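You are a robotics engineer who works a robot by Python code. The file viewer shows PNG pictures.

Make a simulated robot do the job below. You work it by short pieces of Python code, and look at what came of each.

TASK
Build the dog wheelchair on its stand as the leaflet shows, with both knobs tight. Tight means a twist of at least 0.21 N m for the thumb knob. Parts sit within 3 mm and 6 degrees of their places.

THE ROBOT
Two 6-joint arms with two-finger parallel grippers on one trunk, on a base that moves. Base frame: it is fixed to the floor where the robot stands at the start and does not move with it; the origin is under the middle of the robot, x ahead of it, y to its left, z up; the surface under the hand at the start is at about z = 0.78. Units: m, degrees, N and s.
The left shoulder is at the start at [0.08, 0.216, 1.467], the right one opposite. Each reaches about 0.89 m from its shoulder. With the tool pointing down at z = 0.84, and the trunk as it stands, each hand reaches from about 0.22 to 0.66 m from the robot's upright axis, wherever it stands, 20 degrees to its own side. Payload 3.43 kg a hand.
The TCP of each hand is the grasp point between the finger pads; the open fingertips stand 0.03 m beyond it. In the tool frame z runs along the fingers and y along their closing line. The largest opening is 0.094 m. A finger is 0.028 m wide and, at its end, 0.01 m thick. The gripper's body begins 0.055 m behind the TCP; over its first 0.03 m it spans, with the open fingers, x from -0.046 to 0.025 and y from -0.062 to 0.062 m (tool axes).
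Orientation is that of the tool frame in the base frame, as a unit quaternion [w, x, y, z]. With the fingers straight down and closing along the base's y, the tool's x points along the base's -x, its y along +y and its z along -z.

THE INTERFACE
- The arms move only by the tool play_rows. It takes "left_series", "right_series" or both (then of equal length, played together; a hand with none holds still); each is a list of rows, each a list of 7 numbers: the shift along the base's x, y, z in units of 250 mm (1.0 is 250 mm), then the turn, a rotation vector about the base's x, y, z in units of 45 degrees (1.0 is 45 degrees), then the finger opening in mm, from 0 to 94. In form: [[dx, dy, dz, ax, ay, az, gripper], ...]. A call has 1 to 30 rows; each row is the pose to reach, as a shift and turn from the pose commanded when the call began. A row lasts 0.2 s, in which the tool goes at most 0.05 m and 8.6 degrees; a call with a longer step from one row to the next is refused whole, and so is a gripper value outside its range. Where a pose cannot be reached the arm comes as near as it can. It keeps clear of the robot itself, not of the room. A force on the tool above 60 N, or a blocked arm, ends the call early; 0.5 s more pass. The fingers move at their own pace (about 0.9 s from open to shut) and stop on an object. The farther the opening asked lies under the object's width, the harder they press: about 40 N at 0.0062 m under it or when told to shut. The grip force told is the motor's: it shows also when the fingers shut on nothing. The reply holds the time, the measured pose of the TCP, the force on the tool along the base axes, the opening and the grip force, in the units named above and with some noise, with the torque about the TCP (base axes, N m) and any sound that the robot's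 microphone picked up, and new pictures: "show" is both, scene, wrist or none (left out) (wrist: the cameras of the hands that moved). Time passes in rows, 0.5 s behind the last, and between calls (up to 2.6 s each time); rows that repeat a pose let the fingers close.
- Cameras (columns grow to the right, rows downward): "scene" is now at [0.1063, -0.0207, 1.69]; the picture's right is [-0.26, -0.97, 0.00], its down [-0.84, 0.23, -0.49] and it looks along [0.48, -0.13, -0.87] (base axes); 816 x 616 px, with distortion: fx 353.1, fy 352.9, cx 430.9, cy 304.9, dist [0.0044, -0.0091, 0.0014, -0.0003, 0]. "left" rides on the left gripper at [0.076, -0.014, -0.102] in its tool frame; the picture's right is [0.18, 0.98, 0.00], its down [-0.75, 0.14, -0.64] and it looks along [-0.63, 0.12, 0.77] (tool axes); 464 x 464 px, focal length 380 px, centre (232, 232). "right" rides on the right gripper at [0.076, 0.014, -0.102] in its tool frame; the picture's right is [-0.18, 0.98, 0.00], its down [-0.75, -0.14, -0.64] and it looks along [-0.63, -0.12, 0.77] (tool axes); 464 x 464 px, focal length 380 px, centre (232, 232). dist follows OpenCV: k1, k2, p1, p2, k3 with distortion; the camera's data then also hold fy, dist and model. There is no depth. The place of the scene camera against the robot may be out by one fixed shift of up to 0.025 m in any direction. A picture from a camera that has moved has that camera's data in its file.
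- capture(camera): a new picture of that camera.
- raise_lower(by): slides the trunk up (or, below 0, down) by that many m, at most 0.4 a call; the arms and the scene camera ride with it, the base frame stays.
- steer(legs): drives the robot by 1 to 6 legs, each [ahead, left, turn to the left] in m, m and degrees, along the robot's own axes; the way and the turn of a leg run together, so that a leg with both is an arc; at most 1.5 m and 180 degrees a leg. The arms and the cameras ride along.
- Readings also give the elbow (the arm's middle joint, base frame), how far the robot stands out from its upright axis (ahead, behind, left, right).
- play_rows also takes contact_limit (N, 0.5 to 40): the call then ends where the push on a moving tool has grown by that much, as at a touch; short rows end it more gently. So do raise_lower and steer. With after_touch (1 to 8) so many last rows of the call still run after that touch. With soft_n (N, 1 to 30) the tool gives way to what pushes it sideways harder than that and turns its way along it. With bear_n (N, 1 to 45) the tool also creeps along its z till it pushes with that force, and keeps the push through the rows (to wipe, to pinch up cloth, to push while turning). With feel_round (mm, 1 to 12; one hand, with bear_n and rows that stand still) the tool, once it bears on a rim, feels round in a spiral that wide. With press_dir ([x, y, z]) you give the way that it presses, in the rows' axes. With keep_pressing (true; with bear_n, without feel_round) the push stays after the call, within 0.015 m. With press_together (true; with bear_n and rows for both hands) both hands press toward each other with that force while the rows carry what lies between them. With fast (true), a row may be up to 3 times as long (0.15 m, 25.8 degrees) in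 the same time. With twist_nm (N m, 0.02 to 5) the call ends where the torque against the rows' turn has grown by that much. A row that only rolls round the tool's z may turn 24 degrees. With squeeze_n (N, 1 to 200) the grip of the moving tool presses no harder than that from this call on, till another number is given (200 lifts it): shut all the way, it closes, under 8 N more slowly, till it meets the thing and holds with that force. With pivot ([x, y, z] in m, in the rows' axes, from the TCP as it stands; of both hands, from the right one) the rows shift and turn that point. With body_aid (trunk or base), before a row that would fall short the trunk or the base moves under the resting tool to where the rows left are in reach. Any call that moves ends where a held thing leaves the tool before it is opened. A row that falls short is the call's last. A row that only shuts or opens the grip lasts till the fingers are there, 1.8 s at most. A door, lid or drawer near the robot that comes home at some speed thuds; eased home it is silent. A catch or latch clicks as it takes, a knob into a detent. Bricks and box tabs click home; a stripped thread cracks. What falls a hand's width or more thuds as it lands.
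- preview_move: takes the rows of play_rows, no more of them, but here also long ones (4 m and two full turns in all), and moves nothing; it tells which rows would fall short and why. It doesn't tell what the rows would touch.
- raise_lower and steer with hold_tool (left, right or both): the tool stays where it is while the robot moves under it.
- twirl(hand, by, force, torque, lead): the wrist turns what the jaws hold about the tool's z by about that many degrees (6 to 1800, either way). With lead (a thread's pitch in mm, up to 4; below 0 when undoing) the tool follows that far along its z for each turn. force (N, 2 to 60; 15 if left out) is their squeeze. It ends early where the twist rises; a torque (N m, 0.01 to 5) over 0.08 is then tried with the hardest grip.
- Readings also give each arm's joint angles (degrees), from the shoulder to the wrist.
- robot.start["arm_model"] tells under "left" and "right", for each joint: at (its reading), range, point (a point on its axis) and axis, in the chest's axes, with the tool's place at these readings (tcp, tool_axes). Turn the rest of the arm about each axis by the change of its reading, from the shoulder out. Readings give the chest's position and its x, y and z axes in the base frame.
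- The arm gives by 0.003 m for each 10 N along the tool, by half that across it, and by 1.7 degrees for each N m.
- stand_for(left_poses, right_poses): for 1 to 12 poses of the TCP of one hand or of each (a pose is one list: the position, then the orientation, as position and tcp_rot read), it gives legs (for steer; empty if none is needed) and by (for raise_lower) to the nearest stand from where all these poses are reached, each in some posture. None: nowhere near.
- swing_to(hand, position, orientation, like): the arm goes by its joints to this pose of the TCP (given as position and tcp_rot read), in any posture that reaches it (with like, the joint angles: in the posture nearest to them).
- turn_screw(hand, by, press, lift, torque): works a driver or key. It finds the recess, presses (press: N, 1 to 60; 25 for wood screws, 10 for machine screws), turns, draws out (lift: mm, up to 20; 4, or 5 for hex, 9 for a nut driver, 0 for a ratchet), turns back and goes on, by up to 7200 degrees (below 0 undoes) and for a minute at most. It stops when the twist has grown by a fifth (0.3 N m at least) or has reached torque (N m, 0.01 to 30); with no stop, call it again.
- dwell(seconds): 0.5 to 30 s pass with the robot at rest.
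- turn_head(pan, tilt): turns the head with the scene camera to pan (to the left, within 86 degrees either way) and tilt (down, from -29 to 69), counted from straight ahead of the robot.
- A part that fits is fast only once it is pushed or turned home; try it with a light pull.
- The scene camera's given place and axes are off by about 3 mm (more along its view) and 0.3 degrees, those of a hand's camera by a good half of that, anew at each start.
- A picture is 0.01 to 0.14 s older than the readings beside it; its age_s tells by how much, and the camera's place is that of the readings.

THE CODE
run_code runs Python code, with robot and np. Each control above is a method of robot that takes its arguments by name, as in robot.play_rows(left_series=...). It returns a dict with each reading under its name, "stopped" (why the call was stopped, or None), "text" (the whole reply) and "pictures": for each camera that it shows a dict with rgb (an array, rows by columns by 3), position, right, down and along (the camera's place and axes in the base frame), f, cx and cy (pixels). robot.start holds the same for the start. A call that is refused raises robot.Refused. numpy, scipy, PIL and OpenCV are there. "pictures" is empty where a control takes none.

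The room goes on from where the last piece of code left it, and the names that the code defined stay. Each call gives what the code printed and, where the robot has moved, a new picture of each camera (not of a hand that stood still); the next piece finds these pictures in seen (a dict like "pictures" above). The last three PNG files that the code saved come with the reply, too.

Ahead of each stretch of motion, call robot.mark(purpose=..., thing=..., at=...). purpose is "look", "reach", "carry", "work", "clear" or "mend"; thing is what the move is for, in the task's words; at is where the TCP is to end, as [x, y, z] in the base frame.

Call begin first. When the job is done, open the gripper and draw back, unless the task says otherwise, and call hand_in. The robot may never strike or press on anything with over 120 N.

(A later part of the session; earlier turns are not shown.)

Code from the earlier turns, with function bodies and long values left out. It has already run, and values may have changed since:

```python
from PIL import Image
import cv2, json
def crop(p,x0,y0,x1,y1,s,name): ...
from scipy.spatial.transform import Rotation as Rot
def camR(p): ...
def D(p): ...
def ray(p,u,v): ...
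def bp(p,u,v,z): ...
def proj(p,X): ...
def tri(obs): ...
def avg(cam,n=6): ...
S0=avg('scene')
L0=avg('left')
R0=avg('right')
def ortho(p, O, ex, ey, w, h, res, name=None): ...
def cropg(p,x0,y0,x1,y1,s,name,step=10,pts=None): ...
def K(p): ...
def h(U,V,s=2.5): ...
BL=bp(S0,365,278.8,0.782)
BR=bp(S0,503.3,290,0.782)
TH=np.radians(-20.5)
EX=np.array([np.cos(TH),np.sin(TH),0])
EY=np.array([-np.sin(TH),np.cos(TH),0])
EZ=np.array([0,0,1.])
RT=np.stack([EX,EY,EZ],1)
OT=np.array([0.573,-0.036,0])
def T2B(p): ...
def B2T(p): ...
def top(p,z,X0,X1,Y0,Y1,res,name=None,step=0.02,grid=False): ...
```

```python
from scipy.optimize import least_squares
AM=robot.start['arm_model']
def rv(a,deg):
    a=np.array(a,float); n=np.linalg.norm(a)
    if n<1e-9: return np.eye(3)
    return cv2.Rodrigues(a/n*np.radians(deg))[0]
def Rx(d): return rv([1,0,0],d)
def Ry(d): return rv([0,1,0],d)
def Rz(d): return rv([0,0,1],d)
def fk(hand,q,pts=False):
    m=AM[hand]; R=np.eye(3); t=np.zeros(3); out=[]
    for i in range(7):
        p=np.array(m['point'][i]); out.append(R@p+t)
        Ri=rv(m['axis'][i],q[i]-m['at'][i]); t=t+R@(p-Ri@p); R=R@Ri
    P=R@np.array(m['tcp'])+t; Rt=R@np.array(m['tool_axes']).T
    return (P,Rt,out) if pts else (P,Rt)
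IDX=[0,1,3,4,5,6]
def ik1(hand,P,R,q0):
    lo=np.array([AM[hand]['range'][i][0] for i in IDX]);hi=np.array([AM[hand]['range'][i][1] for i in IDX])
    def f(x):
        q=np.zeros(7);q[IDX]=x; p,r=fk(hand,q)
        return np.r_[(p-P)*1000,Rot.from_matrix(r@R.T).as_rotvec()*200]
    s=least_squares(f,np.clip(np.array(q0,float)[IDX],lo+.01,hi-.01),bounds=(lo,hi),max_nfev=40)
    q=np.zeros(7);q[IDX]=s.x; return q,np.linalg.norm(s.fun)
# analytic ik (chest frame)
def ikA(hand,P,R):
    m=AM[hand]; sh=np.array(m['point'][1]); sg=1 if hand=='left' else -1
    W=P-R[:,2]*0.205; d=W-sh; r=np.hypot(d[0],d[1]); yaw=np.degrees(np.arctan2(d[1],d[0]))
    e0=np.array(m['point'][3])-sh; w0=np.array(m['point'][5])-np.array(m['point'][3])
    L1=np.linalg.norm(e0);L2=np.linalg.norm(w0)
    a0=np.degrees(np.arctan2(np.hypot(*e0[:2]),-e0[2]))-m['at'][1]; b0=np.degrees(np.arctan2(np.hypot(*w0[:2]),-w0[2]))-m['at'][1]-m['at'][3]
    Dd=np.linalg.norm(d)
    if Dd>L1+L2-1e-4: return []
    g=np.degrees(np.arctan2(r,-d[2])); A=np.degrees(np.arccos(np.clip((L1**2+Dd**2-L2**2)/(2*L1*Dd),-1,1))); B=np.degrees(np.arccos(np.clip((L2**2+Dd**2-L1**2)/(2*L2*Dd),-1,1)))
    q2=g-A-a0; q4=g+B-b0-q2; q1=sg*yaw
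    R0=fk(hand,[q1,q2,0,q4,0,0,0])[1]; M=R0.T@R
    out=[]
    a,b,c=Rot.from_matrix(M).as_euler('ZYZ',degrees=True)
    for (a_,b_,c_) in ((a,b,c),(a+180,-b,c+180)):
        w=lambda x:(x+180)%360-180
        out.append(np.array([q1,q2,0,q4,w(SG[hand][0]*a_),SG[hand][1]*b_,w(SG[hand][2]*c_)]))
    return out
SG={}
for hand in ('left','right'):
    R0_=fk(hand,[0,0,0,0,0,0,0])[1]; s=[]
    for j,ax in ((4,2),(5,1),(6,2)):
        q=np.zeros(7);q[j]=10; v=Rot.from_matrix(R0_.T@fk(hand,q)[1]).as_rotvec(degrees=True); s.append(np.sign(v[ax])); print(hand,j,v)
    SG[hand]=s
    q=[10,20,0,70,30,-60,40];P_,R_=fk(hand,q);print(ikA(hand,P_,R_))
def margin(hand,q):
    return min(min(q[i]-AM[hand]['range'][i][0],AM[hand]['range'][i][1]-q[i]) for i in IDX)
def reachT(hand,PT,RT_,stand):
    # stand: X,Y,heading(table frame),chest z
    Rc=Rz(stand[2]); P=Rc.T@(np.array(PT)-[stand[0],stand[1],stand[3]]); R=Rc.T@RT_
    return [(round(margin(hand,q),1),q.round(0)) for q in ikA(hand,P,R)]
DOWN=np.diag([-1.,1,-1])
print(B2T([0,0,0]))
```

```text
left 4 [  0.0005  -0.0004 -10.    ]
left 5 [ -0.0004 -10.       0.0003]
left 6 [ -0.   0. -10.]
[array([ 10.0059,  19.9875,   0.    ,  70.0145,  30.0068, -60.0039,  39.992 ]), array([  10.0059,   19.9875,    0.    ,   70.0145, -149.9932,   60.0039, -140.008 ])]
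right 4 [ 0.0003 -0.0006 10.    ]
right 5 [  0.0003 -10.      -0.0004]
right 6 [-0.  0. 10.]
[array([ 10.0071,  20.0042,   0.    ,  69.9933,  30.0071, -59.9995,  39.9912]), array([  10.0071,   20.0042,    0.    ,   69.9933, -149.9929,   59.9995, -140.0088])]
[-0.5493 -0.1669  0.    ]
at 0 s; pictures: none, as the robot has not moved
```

```python
def mk(x,z):
    x=np.array(x,float);z=np.array(z,float);z/=np.linalg.norm(z);x=x-z*(x@z);x/=np.linalg.norm(x);return np.stack([x,np.cross(z,x),z],1)
tasks={
'Lwheel pick':('left',[0.139,0.22,0.815],Rz(33)@DOWN),
'Lwheel pick2':('left',[0.077,0.217,0.815],Rz(-27)@DOWN),
'Lwheel mount':('left',[0,0.15,0.928],mk([-1,0,0],[0,-1,0])),
'Lwheel pre':('left',[0,0.21,0.928],mk([-1,0,0],[0,-1,0])),
'Rwheel pick':('right',[0.185,-0.468,0.815],DOWN),
'Rwheel mount':('right',[0,-0.15,0.928],mk([-1,0,0],[0,1,0])),
'clip pick':('right',[0.245,-0.4,0.84],DOWN),
'clip L':('right',[0,0.16,0.92],Rz(-90)@DOWN),
'clip R':('right',[0,-0.16,0.92],Rz(90)@DOWN),
'green pick':('left',[0.297,0.215,0.815],Rz(-90)@DOWN),
'red pick':('right',[-0.01,-0.506,0.815],DOWN),
'Rrail pick':('right',[0.32,-0.40,0.815],Rz(-90)@DOWN),
'Lrail pick':('left',[-0.05,0.40,0.815],Rz(-100)@DOWN),
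'Rrail put':('right',[0.02,-0.0875,1.05],DOWN),
'Lrail put':('left',[0.02,0.0875,1.05],DOWN),
'saddle pick':('right',[-0.04,-0.275,0.82],Rz(90)@DOWN),
'saddle put':('right',[0,0,1.07],Rz(-90)@DOWN),
'Lknob pick':('left',[0.24,0.208,0.815],DOWN),
'Rknob pick':('right',[0.045,-0.56,0.815],DOWN),
'Lknob':('left',[0,0.0875,1.07],DOWN),
'Rknob':('right',[0,-0.0875,1.07],DOWN),
'yoke put':('right',[0.21,0,1.1],mk([0,-1,0],[1,0,-0.2])),
}
for st in [(-0.55,-0.167,20.5),(-0.48,-0.08,0),(-0.42,-0.08,0),(-0.48,-0.12,0)]:
    print(st)
    for k,(hd,P_,R_) in tasks.items():
        s=''
        for cz in (1.5,1.4,1.3,1.2,1.1):
            r=reachT(hd,P_,R_,(*st,cz)); s+=' %6s'%(r[np.argmax([a[0] for a in r])][0] if r else '-')
        print('  %-14s'%k,s)
```

```text
(-0.55, -0.167, 20.5)
  Lwheel pick          -      -      -      -      -
  Lwheel pick2         -      -      -   22.0    6.4
  Lwheel mount         -      -      -   -2.4   -2.3
  Lwheel pre           -      -      -      -   -7.6
  Rwheel pick          -      -   27.5    9.4   -4.1
  Rwheel mount         -   23.1   23.0   23.1   23.4
  clip pick            -      -      -   17.7    3.8
  clip L               -      -   19.0    4.3   -5.6
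  clip R            24.0    6.3  -10.2  -25.8  -39.5
  green pick           -      -      -      -      -
  red pick          44.9   24.0    6.3  -10.6  -26.6
  Rrail pick           -      -      -      -      -
  Lrail pick           -      -   29.0   10.4   -3.1
  Rrail put          5.3  -10.2  -24.0  -35.6  -43.8
  Lrail put         15.2   -0.1  -12.7  -22.6  -29.1
  saddle pick       39.9   20.8    3.0  -14.9  -32.9
  saddle put         5.7   -9.1  -21.8  -32.0  -38.8
  Lknob pick           -      -      -      -      -
  Rknob pick           -   30.1   11.6   -4.4  -18.8
  Lknob              8.9   -5.7  -18.0  -27.7  -33.9
  Rknob              0.6  -14.9  -28.7  -40.1  -47.9
  yoke put          50.6   68.7   59.7   50.6   42.4
(-0.48, -0.08, 0)
  Lwheel pick          -   37.5   17.4    1.3  -12.4
  Lwheel pick2      19.4   28.8   10.6   -5.5  -20.1
  Lwheel mount         -   -1.5   -3.7   -2.2    1.6
  Lwheel pre           -   -4.7   -9.9   -8.5   -4.3
  Rwheel pick          -      -   31.3   11.7   -1.9
  Rwheel mount         -   16.9   16.6   17.1   18.4
  clip pick            -      -      -   20.2    5.6
  clip L               -   28.7   10.2   -3.2  -13.5
  clip R            23.0    5.4  -11.4  -27.5  -41.7
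  green pick           -      -      -      -      -
  red pick          44.8   25.3    7.5   -9.1  -24.6
  Rrail pick           -      -      -      -      -
  Lrail pick        35.0   24.9    7.2   -9.4  -25.1
  Rrail put          3.5  -12.3  -26.7  -38.7  -47.4
  Lrail put          0.3  -16.3  -31.9  -45.3  -55.0
  saddle pick       39.7   20.7    2.9  -15.2  -33.3
  saddle put         2.8  -12.3  -25.6  -36.4  -43.7
  Lknob pick           -      -      -   21.2    5.9
  Rknob pick           -   33.2   13.9   -2.1  -16.1
  Lknob             -4.2  -21.2  -37.1  -50.5  -59.7
  Rknob             -1.2  -17.1  -31.5  -43.4  -51.7
  yoke put          60.5   66.6   55.8   49.8   40.6
(-0.42, -0.08, 0)
  Lwheel pick       14.0   29.1   10.8   -5.3  -19.9
  Lwheel pick2      45.1   24.1    6.4  -10.4  -26.5
  Lwheel mount         -   -6.3   -7.7   -5.4   -0.2
  Lwheel pre           -  -11.7  -14.4  -11.8   -6.1
  Rwheel pick          -   32.9   18.4    2.2  -11.4
  Rwheel mount      17.3   15.4   15.1   15.9   17.6
  clip pick            -      -   21.3    5.0   -7.7
  clip L            20.8   20.0    3.7   -9.6  -20.4
  clip R            20.9    3.0  -14.9  -32.8  -49.1
  green pick           -      -      -   20.4    5.3
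  red pick          42.3   22.5    4.8  -12.6  -29.7
  Rrail pick           -      -      -      -   14.4
  Lrail pick        29.7   22.6    4.8  -12.6  -29.6
  Rrail put         -0.1  -16.9  -32.7  -46.3  -56.1
  Lrail put         -2.4  -20.5  -38.3  -53.8  -64.9
  saddle pick       38.7   20.4    2.2  -17.4  -38.3
  saddle put        -1.2  -17.1  -31.5  -43.5  -51.7
  Lknob pick           -      -   24.1    7.0   -6.4
  Rknob pick        33.7   27.1    9.2   -7.1  -22.0
  Lknob             -6.6  -25.4  -43.8  -59.4  -60.1
  Rknob             -4.4  -21.6  -37.7  -51.1  -60.5
  yoke put          66.8   54.9   44.5   39.1   33.9
(-0.48, -0.12, 0)
  Lwheel pick          -   32.5   18.5    2.3  -11.3
  Lwheel pick2         -   29.7   11.3   -4.7  -19.2
  Lwheel mount         -   -4.2   -7.9   -6.4   -2.3
  Lwheel pre           -      -  -13.4  -12.4   -8.1
  Rwheel pick          -      -   27.9    9.7   -3.8
  Rwheel mount         -   22.3   22.2   22.4   22.8
  clip pick            -      -      -   18.1    4.1
  clip L               -      -   17.7    3.3   -6.6
  clip R            23.9    6.2  -10.4  -26.0  -39.7
  green pick           -      -      -      -      -
  red pick          45.1   24.1    6.4  -10.4  -26.4
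  Rrail pick           -      -      -      -      -
  Lrail pick        31.0   26.9    8.9   -7.4  -22.4
  Rrail put          5.1  -10.4  -24.3  -35.9  -44.2
  Lrail put          0.2  -16.5  -32.2  -45.7  -55.4
  saddle pick       39.9   20.8    3.0  -15.0  -32.9
  saddle put         5.4   -9.5  -22.3  -32.5  -39.4
  Lknob pick           -      -      -   23.7    7.5
  Rknob pick           -   30.5   11.9   -4.1  -18.4
  Lknob             -4.4  -21.4  -37.5  -50.9  -60.2
  Rknob              0.4  -15.1  -29.1  -40.5  -48.3
  yoke put          51.9   67.7   59.8   50.5   42.3
at 0 s; pictures: none, as the robot has not moved
```

```python
c45=np.sqrt(.5)
def tl(t): return np.sin(np.radians(t)),np.cos(np.radians(t))
tasks.update({
'green pick t30':('left',[0.297,0.225,0.81],mk([0,1,0],[0,-.5,-.866])),
'green put fwd':('left',[-0.01,-0.0875,0.97],mk([0,0,1],[.866,0,-.5])),
'green put side':('left',[0,-0.08,0.97],mk([0,0,1],[0,-.866,-.5])),
'red pick t30':('right',[-0.02,-0.506,0.81],mk([-1,0,0],[.5,0,-.866])),
'red put fwd':('right',[-0.01,0.0875,0.97],mk([0,0,1],[.866,0,-.5])),
'red put side':('right',[0,0.08,0.97],mk([0,0,1],[0,.866,-.5])),
'Lrail put t25':('left',[0.02,0.0875,1.05],Ry(-25)@DOWN),
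'Rrail put t15':('right',[0.04,-0.0875,1.05],Ry(-15)@DOWN),
'Rrail pick b':('right',[0.32,-0.42,0.815],Rz(-90)@Ry(-10)@DOWN),
})
for st in [(-0.40,0,0),(-0.385,-0.02,0),(-0.56,-0.02,0)]:
    print(st)
    for k,(hd,P_,R_) in tasks.items():
        s=''
        for cz in (1.5,1.4,1.35,1.3,1.25,1.2,1.1):
            r=reachT(hd,P_,R_,(*st,cz)); s+=' %6s'%(r[np.argmax([a[0] for a in r])][0] if r else '-')
        r=reachT(hd,P_,R_,(*st,1.3))
        print('  %-14s'%k,s,[a[1].astype(int).tolist() for a in r][-1:])
print(robot.stand_for(left_poses=[list(T2B([0.297,0.215,0.815]))+[0,0,1,0]]))
```

```text
7.7   21.2   12.3    3.2   -6.1  -15.6  -35.2 [[34, -3, 0, 115, 180, 112, 46]]
  Rrail put         -2.4  -20.5  -29.5  -38.3  -46.5  -53.8  -64.9 [[-21, 25, 0, 128, -180, 153, -159]]
  Lrail put         -2.4  -20.5  -29.5  -38.3  -46.4  -53.8  -64.9 [[-21, 25, 0, 128, -180, 153, -159]]
  saddle pick       38.7   20.6   11.6    2.3   -7.4  -17.7  -39.3 [[12, -9, 0, 122, -180, 113, 78]]
  saddle put        -5.1  -22.5  -31.0  -39.1  -46.5  -53.0  -62.6 [[-34, 30, 0, 124, -180, 154, -56]]
  Lknob pick           -   26.7   29.6   19.6   11.0    3.3  -10.3 [[-1, 36, 0, 60, -180, 95, -179]]
  Rknob pick           -   30.9   21.1   12.2    4.0   -3.8  -18.0 [[43, 25, 0, 78, -180, 103, 137]]
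  Lknob             -6.6  -25.3  -34.7  -43.7  -52.0  -59.2  -60.3 [[-22, 27, 0, 132, -180, 159, -158]]
  Rknob             -6.6  -25.3  -34.7  -43.7  -52.0  -59.2  -60.3 [[-22, 27, 0, 132, -180, 159, -158]]
  yoke put          56.8   41.5   35.6   31.0   27.6   25.4   24.8 [[-33, 15, 0, 116, 142, 61, 118]]
  green pick t30       -      -      -      -   22.7   17.0    3.3 []
  green put fwd     40.6   38.0   32.6   26.1   20.8   15.4    4.6 [[-66, 1, 0, 121, 127, 88, 51]]
  green put side    45.0   35.3   30.2   24.8   19.4   14.0    4.1 [[-20, 2, 0, 119, -126, 90, -53]]
  red pick t30      51.3   43.5   35.3   27.2   19.0   10.7   -5.8 [[56, 0, 0, 106, -156, 88, 127]]
  red put fwd       40.7   38.0   32.5   26.1   20.7   15.4    4.6 [[-66, 1, 0, 121, 127, 88, 51]]
  red put side      45.0   35.3   30.1   24.8   19.4   14.0    4.1 [[-20, 2, 0, 119, -126, 90, -53]]
  Lrail put t25     22.9    3.1   -7.5  -18.3  -28.5  -37.7  -49.9 [[-27, 14, 0, 143, 165, 133, -166]]
  Rrail put t15     12.1   -6.8  -16.4  -25.8  -34.7  -42.6  -54.1 [[-23, 21, 0, 134, 171, 141, -165]]
  Rrail pick b         -      -      -      -      -      -   14.7 []
(-0.385, -0.02, 0)
  Lwheel pick       44.2   25.4   16.2    7.6   -0.8   -8.9  -24.4 [[3, 15, 0, 92, -180, 107, -150]]
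  Lwheel pick2      41.8   22.2   13.3    4.5   -4.3  -13.1  -30.5 [[3, 6, 0, 105, -180, 111, 150]]
  Lwheel mount       3.9   -1.7   -2.5   -2.4   -1.7   -0.2    4.7 [[28, -2, 0, 97, -87, 117, -174]]
  Lwheel pre           -   -9.4  -10.5  -10.6   -9.6   -7.7   -1.6 [[36, 3, 0, 91, -87, 126, -175]]
  Rwheel pick          -   38.0   26.4   16.9    8.6    0.9  -12.8 [[25, 32, 0, 66, -180, 98, 155]]
  Rwheel mount       8.1    4.2    3.7    3.7    4.3    5.4    9.3 [[21, -5, 0, 100, -88, 111, -174]]
  clip pick            -   28.8   27.0   17.4    9.1    1.7  -11.1 [[17, 39, 0, 59, -180, 98, 163]]
  clip L            29.5   11.2    3.0   -4.8  -12.1  -19.0  -31.1 [[-52, 29, 0, 91, -180, 120, -38]]
  clip R            20.3    2.2   -7.2  -17.0  -27.1  -37.2  -56.1 [[-14, 3, 0, 129, -180, 132, 104]]
  green pick           -      -      -   28.7   18.5   10.2   -3.3 [[2, 46, 0, 40, -180, 86, 88]]
  red pick          42.9   22.9   13.9    5.2   -3.5  -12.1  -28.9 [[42, 8, 0, 102, -180, 110, 138]]
  Rrail pick           -      -      -      -      -   22.1    6.5 []
  Lrail pick        33.3   21.2   12.3    3.2   -6.1  -15.6  -35.2 [[39, -3, 0, 115, 180, 112, 41]]
  Rrail put         -2.6  -20.9  -30.0  -38.9  -47.2  -54.7  -64.1 [[-24, 25, 0, 129, -180, 154, -156]]
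  Lrail put         -3.0  -21.7  -31.1  -40.4  -49.0  -56.8  -61.5 [[-18, 23, 0, 132, -180, 155, -162]]
  saddle pick       38.9   21.0   11.9    2.6   -7.3  -17.9  -40.6 [[8, -12, 0, 124, -180, 112, 82]]
  saddle put        -5.1  -22.6  -31.1  -39.2  -46.6  -53.1  -62.7 [[-38, 30, 0, 124, -180, 154, -52]]
  Lknob pick           -   37.7   26.8   17.3    8.9    1.3  -12.4 [[1, 32, 0, 65, -180, 98, 179]]
  Rknob pick        26.7   28.1   18.7   10.0    1.7   -6.2  -20.9 [[43, 20, 0, 85, -180, 105, 137]]
  Lknob             -7.1  -26.6  -36.4  -46.0  -54.8  -62.5  -56.5 [[-20, 25, 0, 136, -180, 161, -160]]
  Rknob             -6.8  -25.7  -35.2  -44.3  -52.8  -60.1  -59.3 [[-26, 26, 0, 133, -180, 159, -154]]
  yoke put          56.6   41.3   35.5   30.8   27.4   25.2   24.7 [[-37, 15, 0, 116, 138, 62, 121]]
  green pick t30       -      -      -      -   22.4   13.3    0.3 []
  green put fwd     39.6   36.3   28.6   22.1   16.5   12.2    2.9 [[-67, -3, 0, 125, 127, 89, 52]]
  green put side    42.8   33.3   28.2   22.9   17.5   12.1    2.3 [[-18, -1, 0, 123, -124, 92, -54]]
  red pick t30      51.0   43.1   35.0   26.8   18.5   10.0   -7.3 [[56, -4, 0, 110, -156, 88, 127]]
  red put fwd       37.0   35.1   30.0   24.7   19.3   13.9    4.2 [[-70, 3, 0, 119, 126, 90, 54]]
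  red put side      48.5   38.5   33.1   26.8   21.5   15.9    5.0 [[-24, 1, 0, 120, -128, 87, -51]]
  Lrail put t25     20.1    3.1   -8.2  -19.7  -30.9  -40.8  -53.1 [[-24, 12, 0, 147, 166, 135, -168]]
  Rrail put t15     11.6   -7.4  -17.1  -26.6  -35.6  -43.5  -54.6 [[-27, 21, 0, 135, 169, 142, -162]]
  Rrail pick b         -      -      -      -   13.0   23.5    8.4 []
(-0.56, -0.02, 0)
  Lwheel pick          -      -      -   22.6   22.9   13.9    0.0 [[2, 54, 0, 25, -180, 79, -149]]
  Lwheel pick2         -   29.2   29.0   19.1   10.6    2.9  -10.7 [[2, 35, 0, 61, -180, 96, 151]]
  Lwheel mount         -      -    7.4    6.7    6.7    7.2    9.1 [[18, 26, 0, 59, -92, 108, 175]]
  Lwheel pre           -      -    2.5    0.7    0.5    1.0    3.3 [[25, 31, 0, 51, -94, 114, 171]]
  Rwheel pick          -      -      -      -      -      -      - []
  Rwheel mount         -      -   11.5   11.1   11.1   11.5   13.0 [[14, 24, 0, 63, -91, 104, 177]]
  clip pick            -      -      -      -      -      -      - []
  clip L               -   22.4   22.6   13.7    6.3   -0.1  -10.1 [[-39, 51, 0, 51, -180, 101, -51]]
  clip R            28.0    9.9    1.7   -6.1  -13.6  -20.6  -33.0 [[-9, 27, 0, 95, -180, 121, 99]]
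  green pick           -      -      -      -      -      -      - []
  red pick             -   38.0   26.3   16.9    8.6    0.9  -12.8 [[30, 32, 0, 66, -180, 98, 150]]
  Rrail pick           -      -      -      -      -      -      - []
  Lrail pick        27.6   28.0   18.6    9.9    1.7   -6.3  -21.0 [[25, 20, 0, 85, 180, 105, 55]]
  Rrail put          8.5   -6.7  -13.6  -20.0  -25.7  -30.8  -38.4 [[-16, 42, 0, 93, -180, 135, -164]]
  Lrail put          7.4   -7.9  -14.8  -21.3  -27.2  -32.3  -40.1 [[-12, 41, 0, 95, -180, 136, -168]]
  saddle pick       45.7   24.2   15.2    6.5   -1.8  -10.0  -25.5 [[5, 15, 0, 94, -180, 108, 85]]
  saddle put         6.8   -7.9  -14.5  -20.5  -25.8  -30.5  -37.1 [[-26, 46, 0, 90, -180, 135, -64]]
  Lknob pick           -      -      -      -      -      -      - []
  Rknob pick           -      -      -   25.6   22.2   13.3   -0.5 [[32, 53, 0, 28, -180, 80, 148]]
  Lknob              2.3  -12.9  -19.9  -26.3  -32.1  -37.2  -44.7 [[-13, 41, 0, 100, -180, 141, -167]]
  Rknob              3.3  -11.8  -18.6  -25.0  -30.7  -35.6  -42.9 [[-17, 42, 0, 98, -180, 140, -163]]
  yoke put          46.0   67.3   71.1   66.1   62.5   58.2   48.8 [[-26, 36, 0, 81, 144, 46, 123]]
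  green pick t30       -      -      -      -      -      -      - []
  green put fwd     62.2   44.6   37.9   31.9   26.4   21.3   17.0 [[-44, 12, 0, 107, 141, 72, 40]]
  green put side    42.4   32.1   27.5   23.2   19.1   15.3    8.6 [[-12, 24, 0, 88, -122, 92, -65]]
  red pick t30      20.9   55.1   46.0   37.5   29.4   21.5    6.4 [[37, 15, 0, 87, -162, 77, 143]]
  red put fwd       59.2   48.8   41.9   35.8   30.2   24.9   18.4 [[-48, 16, 0, 101, 138, 73, 44]]
  red put side      42.4   36.4   31.7   27.2   22.9   18.8   11.7 [[-16, 26, 0, 86, -124, 88, -63]]
  Lrail put t25     28.1   11.5    3.5   -4.1  -11.3  -17.8  -28.0 [[-15, 29, 0, 114, 173, 119, -170]]
  Rrail put t15     20.8    5.2   -2.0   -8.7  -14.9  -20.4  -28.8 [[-18, 38, 0, 101, 175, 124, -166]]
  Rrail pick b         -      -      -      -      -      -      - []
{'stopped': None, 'text': 'legs: [[0.3, 0.0, 0.0], [0.0, 0.0, -30.0]]\nby: -0.2', 'legs': [[0.3, 0.0, 0.0], [0.0, 0.0, -30.0]], 'by': -0.2, 'pictures': {}}
at 0 s; pictures: scene
```

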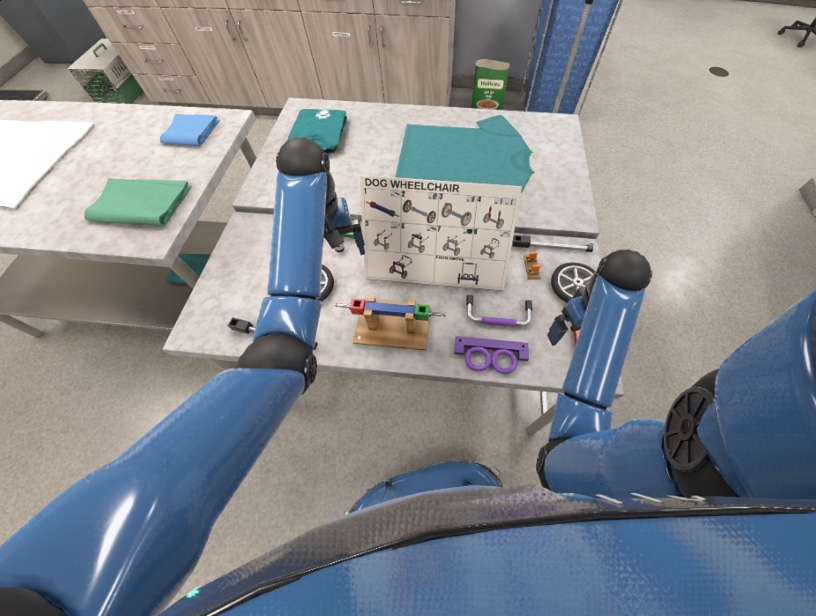

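```python
def standT(r):
    x,y,hd=r['robot x, y, heading']; p=B2T([x,y,0]); return (p[0],p[1],hd-np.degrees(TH),r['chest position'][2])
def leg_to(r,X,Y,H):
    s=standT(r); d=Rz(-s[2])@np.array([X-s[0],Y-s[1],0]); th=H-s[2]
    k=1 if abs(th)<1e-3 else np.sin(np.radians(th/2))/np.radians(th/2)
    v=Rz(-th/2)@d/k; return [float(v[0]),float(v[1]),float(th)]
def q2R(q): return Rot.from_quat([q[1],q[2],q[3],q[0]]).as_matrix()
def poseT(r,hand): return B2T(r[hand+'_position']),RT.T@q2R(r[hand+'_tcp_rot'])
def show(r,hands=('left','right')):
    print('t',r['clock'],'stopped',r['stopped'],'stand',np.round(standT(r),4))
    for hd in hands:
        p,R=poseT(r,hd); print(' ',hd,p,'z',R[:,2].round(3),'x',R[:,0].round(3),'F',(np.array(r[hd+'_ft_force'])@RT).round(1),'M',(np.array(r[hd+'_wrist_torque'])@RT).round(2),'w',r[hd+'_grip_width'],r[hd+'_grasp_force'],'q',r[hd+'_joint angles'])
leg=leg_to(robot.start,-0.405,0.0,0); print(leg)
robot.mark(purpose='reach',thing='wheels',at=list(T2B([0.215,0.05,1.1])))
r=robot.steer(legs=[leg]); print(r['text']); show(r)
S1=avg('scene'); L1=avg('left'); R1=avg('right')
cropg(L1,0,0,464,280,2.8,'a.png',step=20)
```

```text
[0.1712607224774206, 0.1373833231977202, -20.3]
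clock: 2.4
left_position: [0.7889, -0.0576, 1.1006]
left_tcp_rot: [0.0, 0.174, 0.985, 0.0]
left_ft_force: [-0.5, -0.3, -0.2]
left_wrist_torque: [0.01, -0.03, 0.02]
left_grip_width: 0.0942
left_grasp_force: 0.0
left_joint angles: [-17.0, 39.5, 0.0, 74.1, 0.0, -113.7, 17.0]
left_elbow: [0.547, 0.1291, 1.2101]
right_position: [0.3779, -0.395, 0.9999]
right_tcp_rot: [0.0, 0.174, 0.985, 0.0]
right_ft_force: [-0.3, 0.3, -0.7]
right_wrist_torque: [0.01, 0.01, -0.04]
right_grip_width: 0.094
right_grasp_force: 0.0
right_joint angles: [35.6, -1.4, 0.0, 116.6, 0.0, -115.2, -35.6]
right_elbow: [0.2096, -0.1417, 1.1025]
trunk travel left (down, up): [-0.798, 0.042]
robot x, y, heading: [0.1904, 0.1102, -19.9]
stands out: [0.668, 0.378, 0.381, 0.471]
chest position: [0.1889, 0.1087, 1.4658]
chest axes: [[0.9398, -0.3416, 0.0011], [0.3416, 0.9398, 0.0008], [-0.0013, -0.0004, 1.0]]
head pan, tilt: [-15.2, 60.3]
t 2.4 stopped None stand [-0.4096  0.003   0.6     1.4658]
  left [0.2098 0.0554 1.1006] z [ 0.  0. -1.] x [-1.    -0.008  0.   ] F [-0.4 -0.5 -0.2] M [ 0.02 -0.02  0.02] w 0.0942 0.0 q [-17.0, 39.5, 0.0, 74.1, 0.0, -113.7, 17.0]
  right [-0.057  -0.4046  0.9999] z [ 0.  0. -1.] x [-1.    -0.008  0.   ] F [-0.4  0.2 -0.7] M [ 0.01  0.01 -0.04] w 0.094 0.0 q [35.6, -1.4, 0.0, 116.6, 0.0, -115.2, -35.6]
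at 2 s; pictures: scene, right, left, a.png
```

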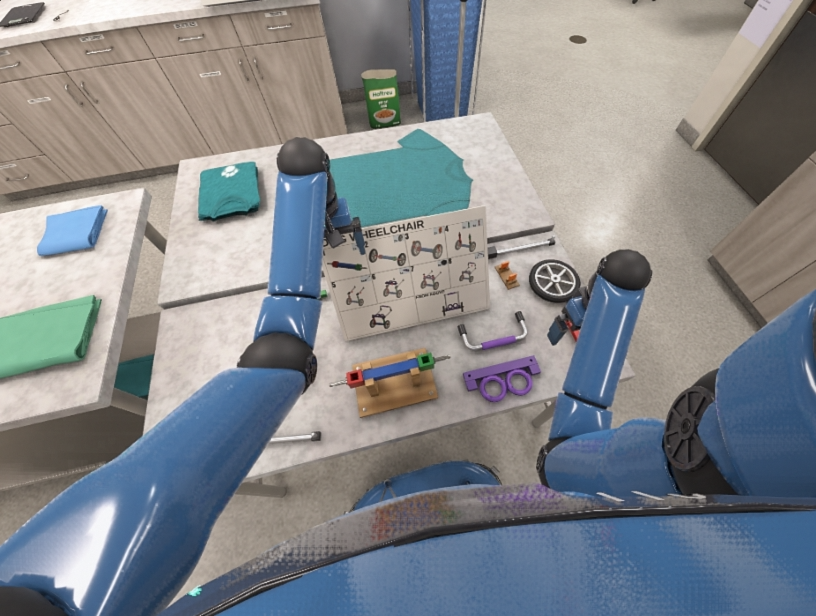

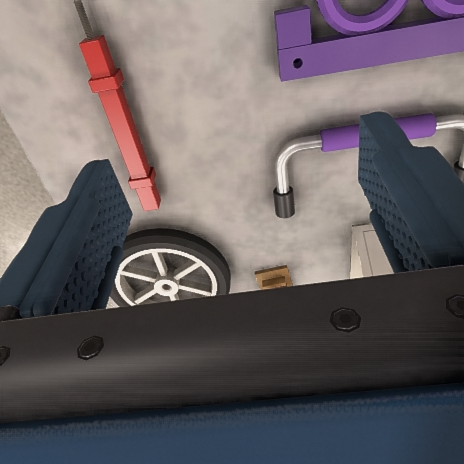

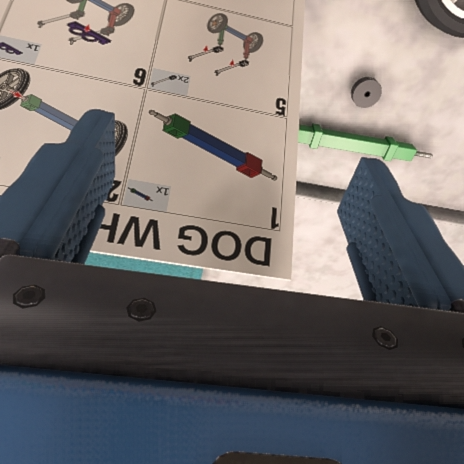

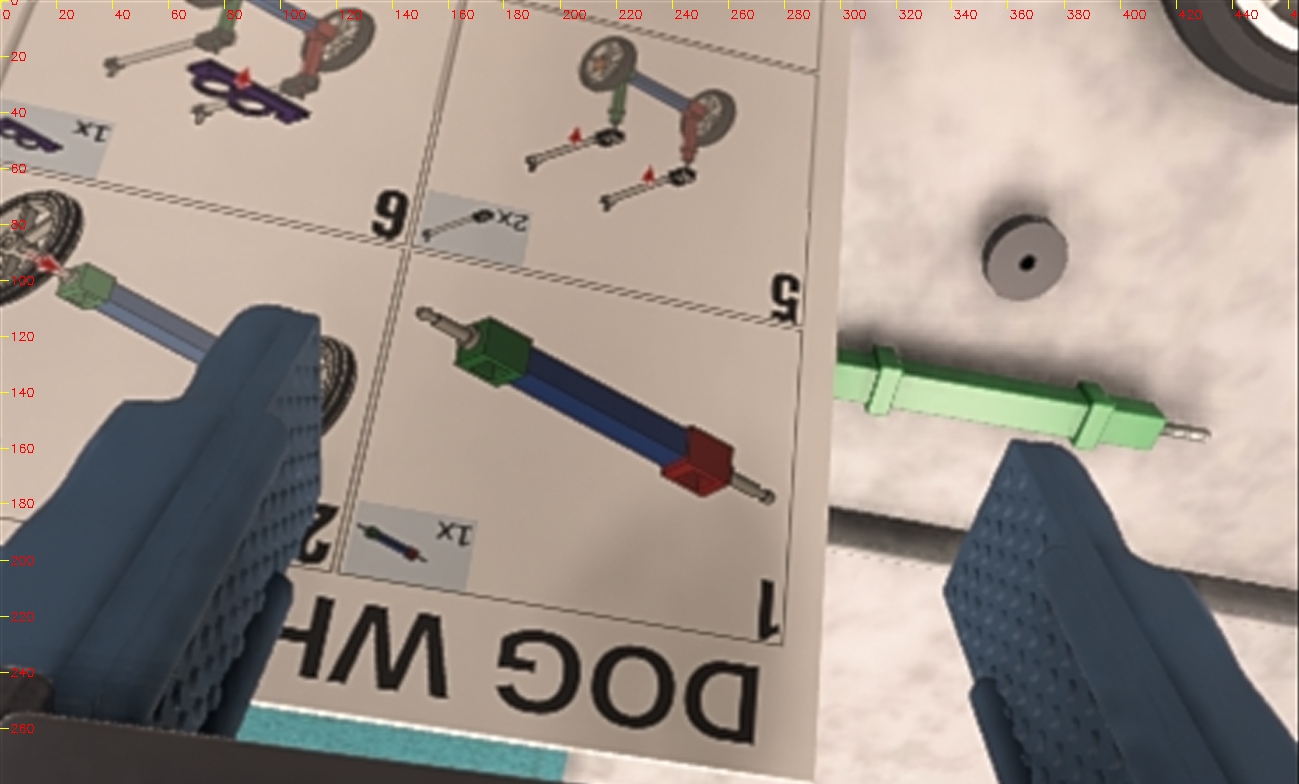

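```python
im=Image.fromarray(L1['rgb']).crop((0,0,290,125)).rotate(180).resize((1450,625),Image.LANCZOS); im.save('a.png')
cropg(S1,440,225,610,410,6,'b.png')
cropg(R1,40,0,464,310,3,'c.png',step=20)
```

```text
at 2 s; pictures: a.png, b.png, c.png
```

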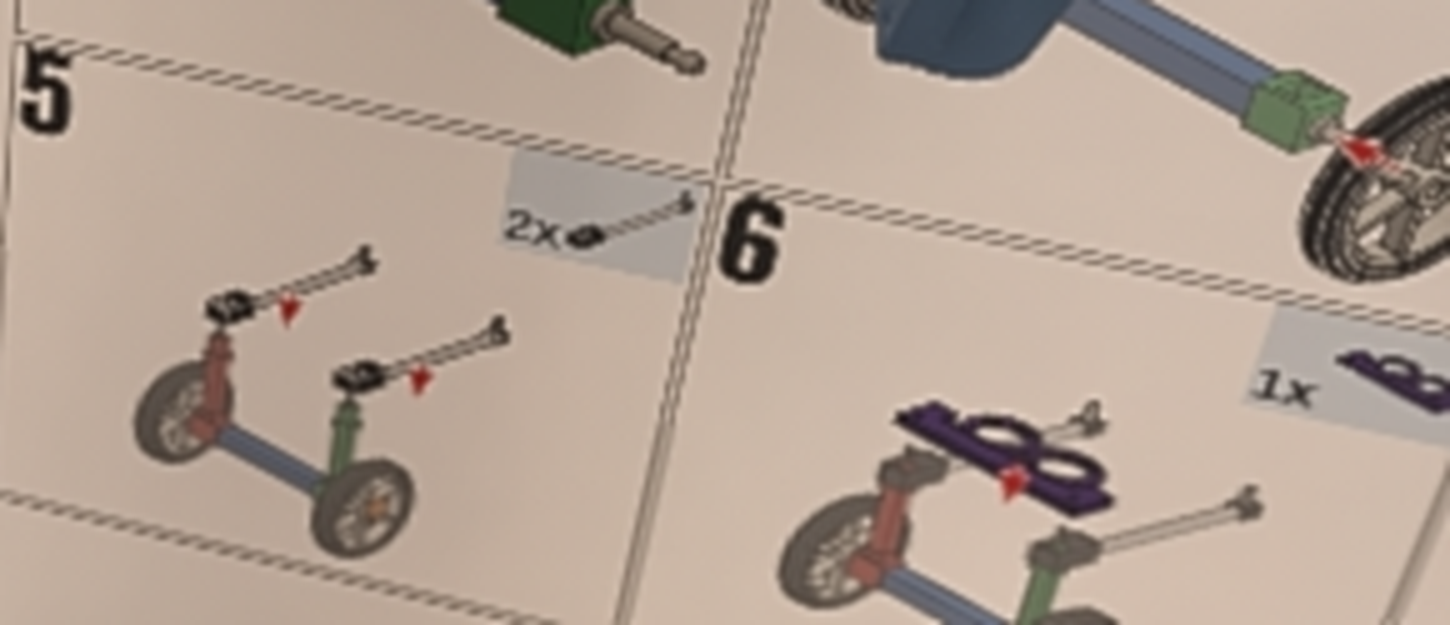

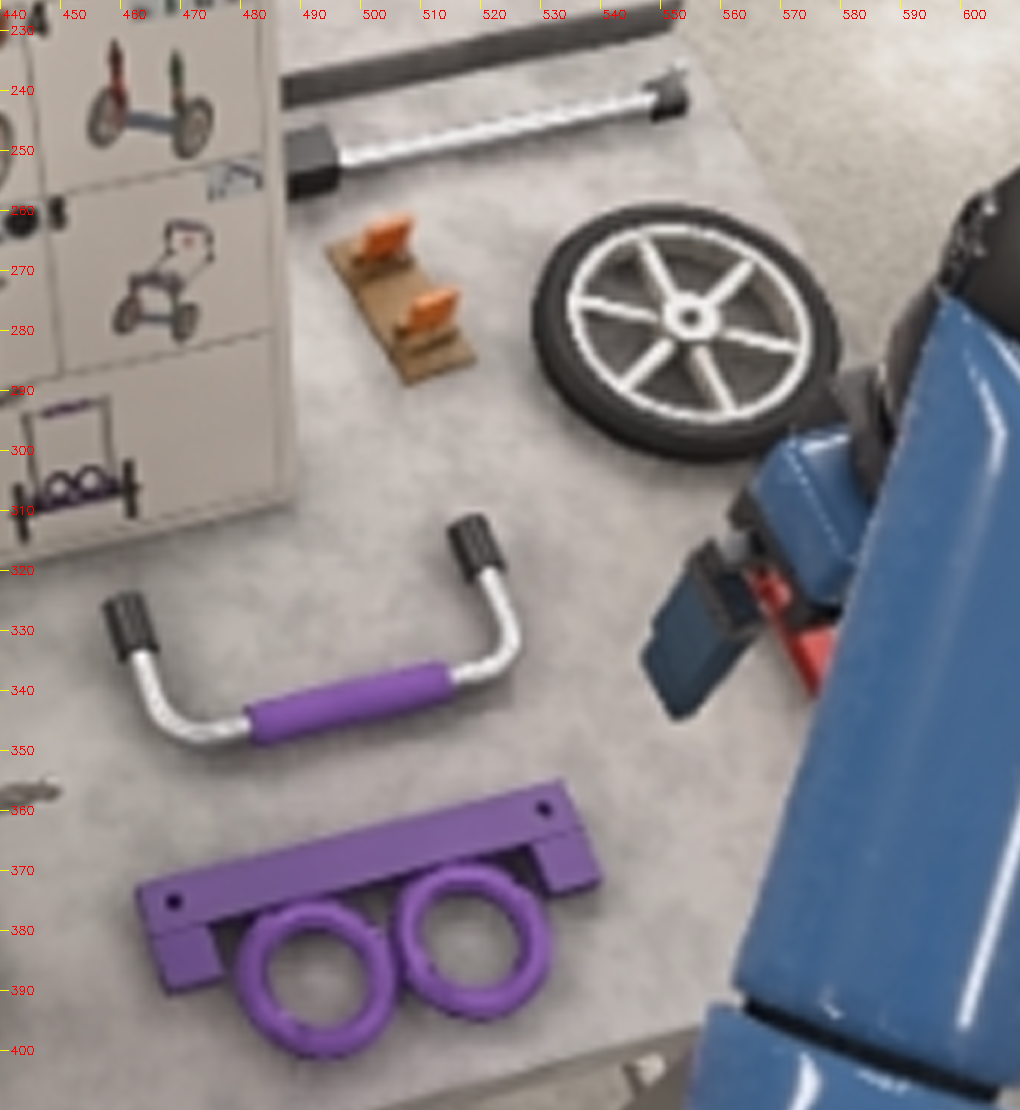

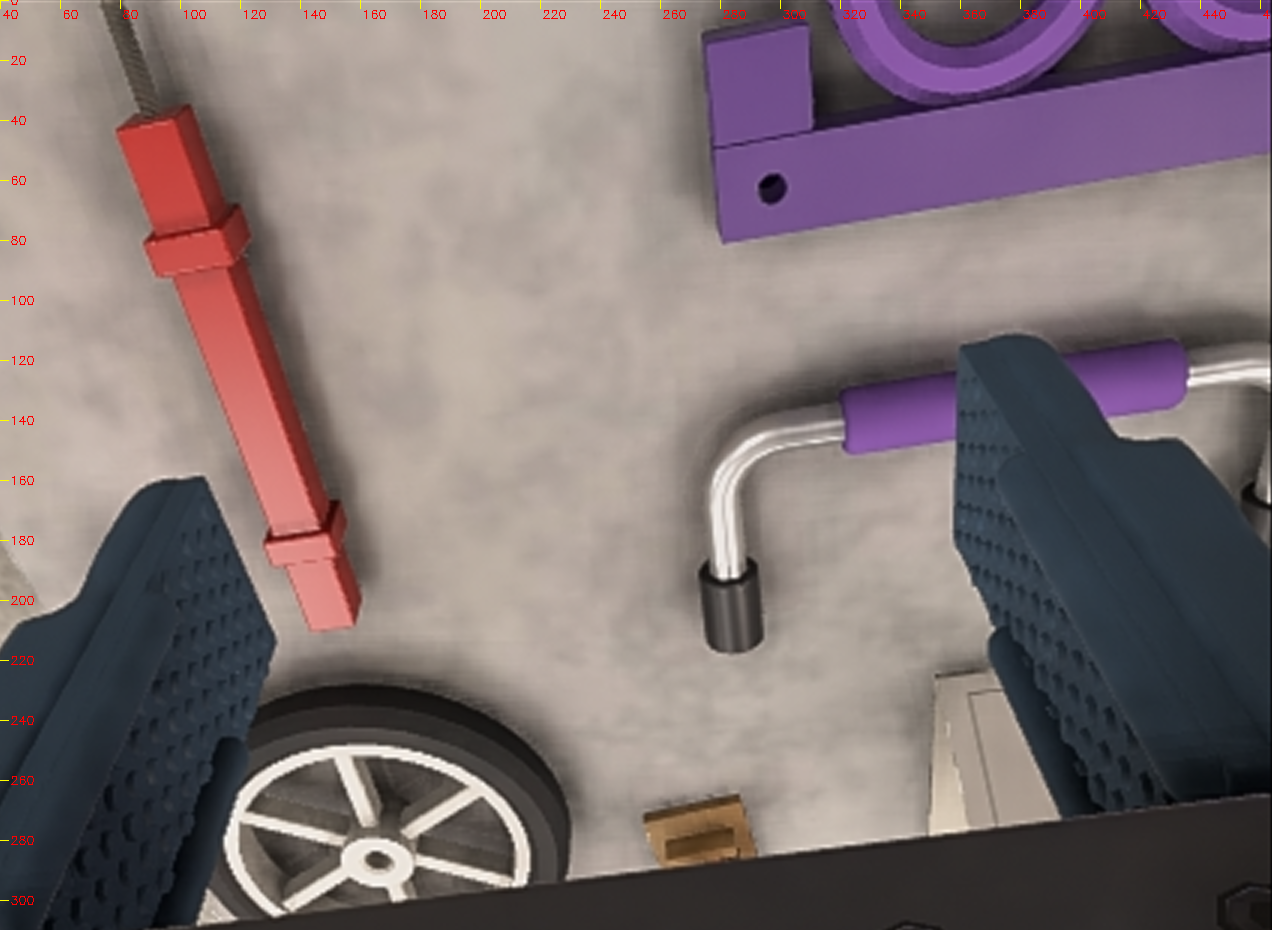

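```python
def side(items,name):
    ims=[cropg(p,u-w,v-w,u+w,v+w,400/(2*w),None,step=5 if w<=20 else 10) for p,u,v,w in items]
    rows=[np.hstack(ims[i:i+3]+[np.zeros_like(ims[0])]*(3-len(ims[i:i+3]))) for i in range(0,len(ims),3)]
    Image.fromarray(np.vstack(rows)).save(name)
def dark_c(p,u,v,w=6,thr=None):
    g=cv2.cvtColor(p['rgb'],cv2.COLOR_RGB2GRAY).astype(float); u=int(round(u));v=int(round(v))
    a=g[v-w:v+w+1,u-w:u+w+1]; bg=np.median(np.r_[a[0],a[-1],a[:,0],a[:,-1]]); mn=a.min()
    m=np.clip((bg-a)/(bg-mn)-0.25,0,0.5); yy,xx=np.mgrid[v-w:v+w+1,u-w:u+w+1]
    return (m*xx).sum()/m.sum(),(m*yy).sum()/m.sum()
def triT(obs):
    X,e=tri(obs); return B2T(X),np.array(e).tolist()
a=dark_c(L0,214,231,4);b=dark_c(L1,367,94,5);print(a,b,'Lknob',triT([(L0,*a),(L1,*b)]))
a=dark_c(R0,306,115,7);b=dark_c(R1,297,62,8);c=dark_c(S0,523,346,3);d=dark_c(S1,531,360,3)
print('saddle hole R',triT([(R0,*a),(R1,*b)]),triT([(S0,*c),(S1,*d)]),triT([(R0,*a),(R1,*b),(S0,*c),(S1,*d)]))
c=dark_c(S0,460,340,3);d=dark_c(S1,469,375,3);print('saddle hole L',triT([(S0,*c),(S1,*d)]))
c=dark_c(S0,577.5,281,2);d=dark_c(S1,555,278,2);b=dark_c(R1,166,286.5,5);print('Rwheel',triT([(S0,*c),(S1,*d),(R1,*b)]))
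cropg(S1,320,335,460,425,8,'a.png')
cropg(L0,190,0,310,80,10,'b.png')
cropg(L0,245,105,385,230,8,'c.png')
```

```text
(np.float64(213.84157509157507), np.float64(230.80952380952382)) (np.float64(366.87426845384186), np.float64(93.82895978855956)) Lknob (array([0.2519, 0.2121, 0.7933]), [[-0.0, -0.0], [0.0, 0.0]])
saddle hole R (array([-0.0369, -0.3571,  0.7925]), [[-1.0, 1.5], [0.5, -2.0]]) (array([-0.0435, -0.3617,  0.802 ]), [[-0.1, 0.1], [0.1, -0.1]]) (array([-0.0434, -0.3601,  0.8063]), [[0.2, 0.3], [-1.7, -4.7], [-0.3, -0.6], [-0.1, -0.6]])
saddle hole L (array([-0.0425, -0.1902,  0.8016]), [[-0.2, 0.2], [0.1, -0.2]])
Rwheel (array([ 0.1741, -0.5258,  0.8151]), [[-1.0, 0.1], [-0.3, 0.3], [-3.2, 1.6]])
at 2 s; pictures: a.png, b.png, c.png
```

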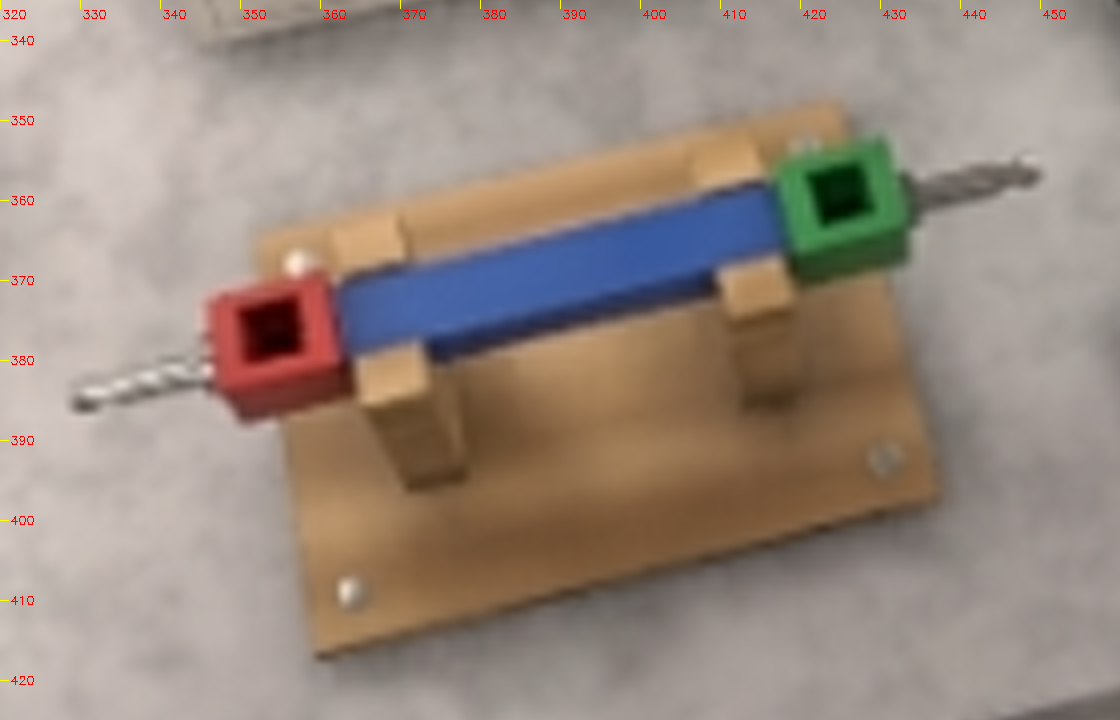

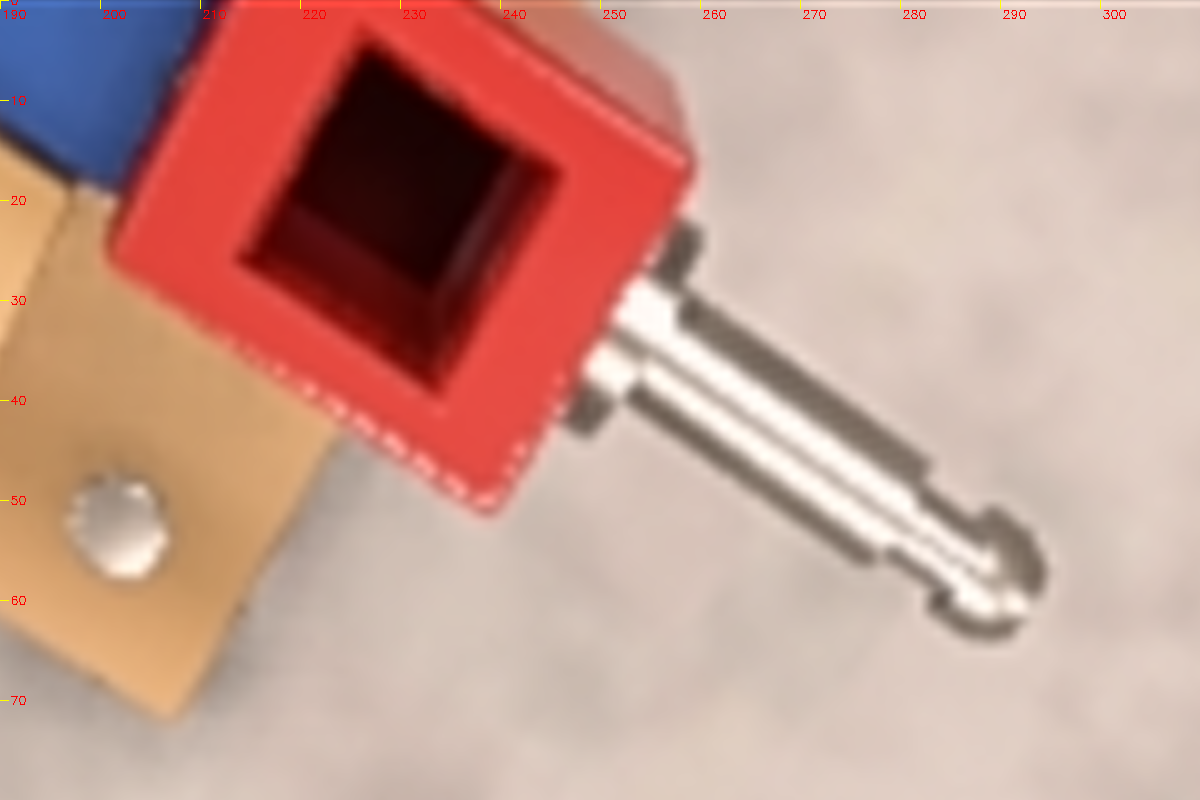

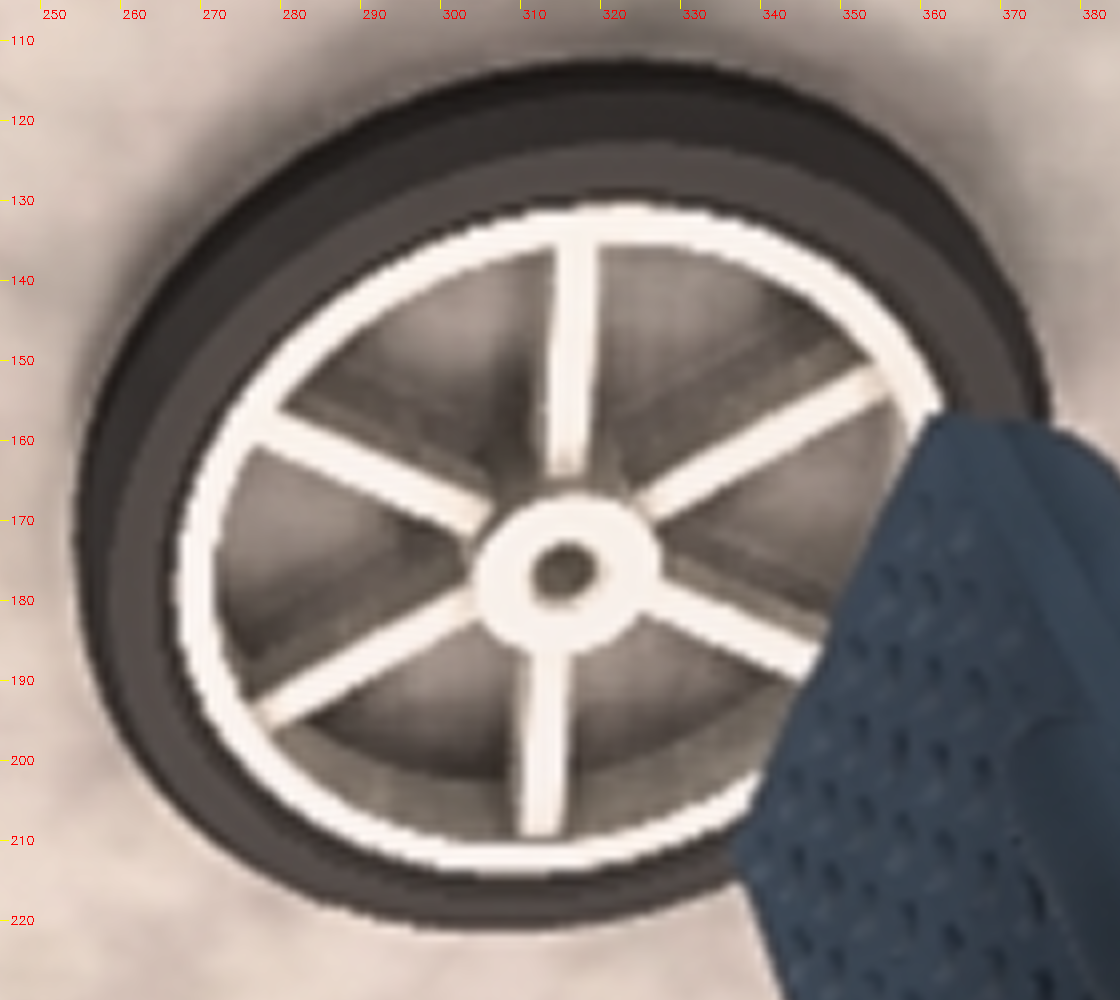

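```python
c=robot.capture(camera='left'); print(c.keys(), c.get('text'))
LOG=[]
def mount_est(r,hand,p):
    P=np.array(r[hand+'_position']);R=q2R(r[hand+'_tcp_rot'])
    return R.T@(np.array(p['position'])-P), R.T@camR(p).T
for rr,hd,p in ((robot.start,'left',L0),(r,'left',L1),(robot.start,'right',R0),(r,'right',R1)):
    a,b=mount_est(rr,hd,p); print(hd,a,b.T.round(4).tolist())
MT={'left':(np.array([0.0763,-0.0146,-0.1017]),DOWN.T@camR(L0).T),'right':(np.array([0.0763,0.0146,-0.1017]),DOWN.T@camR(R0).T)}
def toolcam(hand,rgb=None):
    t,R=MT[hand]; return dict(position=t,right=R[:,0],down=R[:,1],along=R[:,2],f=379.8,cx=232.,cy=232.,rgb=rgb)
def onplane(p,u,v,n,d):
    c=np.array(p['position']);dd=ray(p,u,v);n=np.array(n,float); return c+dd*(d-n@c)/(n@dd)
tc=toolcam('left')
print('pad tip corners',[onplane(tc,*h(*a),[0,1,0],0.047) for a in ((908,394),(845,528))],[onplane(tc,*h(*a),[0,1,0],-0.047) for a in ((286,284),(287,440))])
print('profile',[onplane(tc,*h(*a),[1,0,0],0.013) for a in ((908,394),(945,399),(975,430),(1005,493),(1055,512),(1100,580),(1160,670))])
st=standT(r)
for phi in (0,20,40):
  for t in (0,8,15):
    s=''
    for hd,sg in (('left',1),('right',-1)):
      for Y in (0.185,0.14):
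        for cz in (1.4,1.3):
            rad=np.array([np.sin(np.radians(phi)),0,np.cos(np.radians(phi))]); tan=np.array([rad[2],0,-rad[0]])
            z=np.array([0,-sg,0])*np.cos(np.radians(t))+tan*np.sin(np.radians(t))
            rr=reachT(hd,np.array([0,sg*Y,0.866])+rad*0.0613,mk(-tan,z),(*st[:3],cz))
            s+=' %6s'%(max(a[0] for a in rr) if rr else '-')
    print(phi,t,s)
```

```text
dict_keys(['stopped', 'text', 'taken', 'pictures']) taken
left [ 0.0768 -0.0154 -0.102 ] [[0.1857, 0.9826, 0.0002], [-0.7533, 0.1425, -0.6421], [-0.6309, 0.1191, 0.7666]]
left [ 0.0757 -0.0142 -0.1005] [[0.1866, 0.9824, 0.0002], [-0.7529, 0.1432, -0.6424], [-0.6311, 0.1197, 0.7664]]
right [ 0.0762  0.015  -0.1013] [[-0.184, 0.9829, 0.0011], [-0.7548, -0.1406, -0.6407], [-0.6296, -0.1187, 0.7678]]
right [ 0.0754  0.013  -0.1027] [[-0.1837, 0.983, -0.0002], [-0.7526, -0.1408, -0.6432], [-0.6323, -0.118, 0.7657]]
pad tip corners [array([0.0163, 0.047 , 0.026 ]), array([-0.0096,  0.047 ,  0.0264])] [array([ 0.0123, -0.047 ,  0.0347]), array([-0.0149, -0.047 ,  0.0343])]
profile [array([0.013 , 0.0504, 0.0331]), array([0.013 , 0.0569, 0.0336]), array([0.013 , 0.059 , 0.0247]), array([0.013 , 0.0576, 0.0074]), array([0.013 , 0.0639, 0.0046]), array([ 0.013,  0.064, -0.01 ]), array([ 0.013 ,  0.0642, -0.0258])]
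0 0    -1.2   -2.1    4.9    4.4   -2.5   -3.5    3.6    2.9
0 8     4.6    4.0   11.3   10.9    3.2    2.6    9.7    9.4
0 15    10.1    9.7   17.2   17.0    8.5    8.1   15.6   15.3
20 0     0.4   -0.7    6.2    5.5   -0.9   -2.0    4.9    4.1
20 8     6.4    5.0   12.7   11.6    5.1    3.7   11.3   10.1
20 15    12.1   10.3   18.9   17.2   10.6    8.8   17.3   15.6
40 0     2.0    0.3    7.4    6.3    0.8   -0.9    6.2    5.1
40 8     7.5    5.1   13.4   11.3    6.3    3.8   12.1   10.0
40 15    12.6    9.3   18.8   15.7   11.2    7.9   17.4   14.3
at 2 s; pictures: none, as the robot has not moved
```

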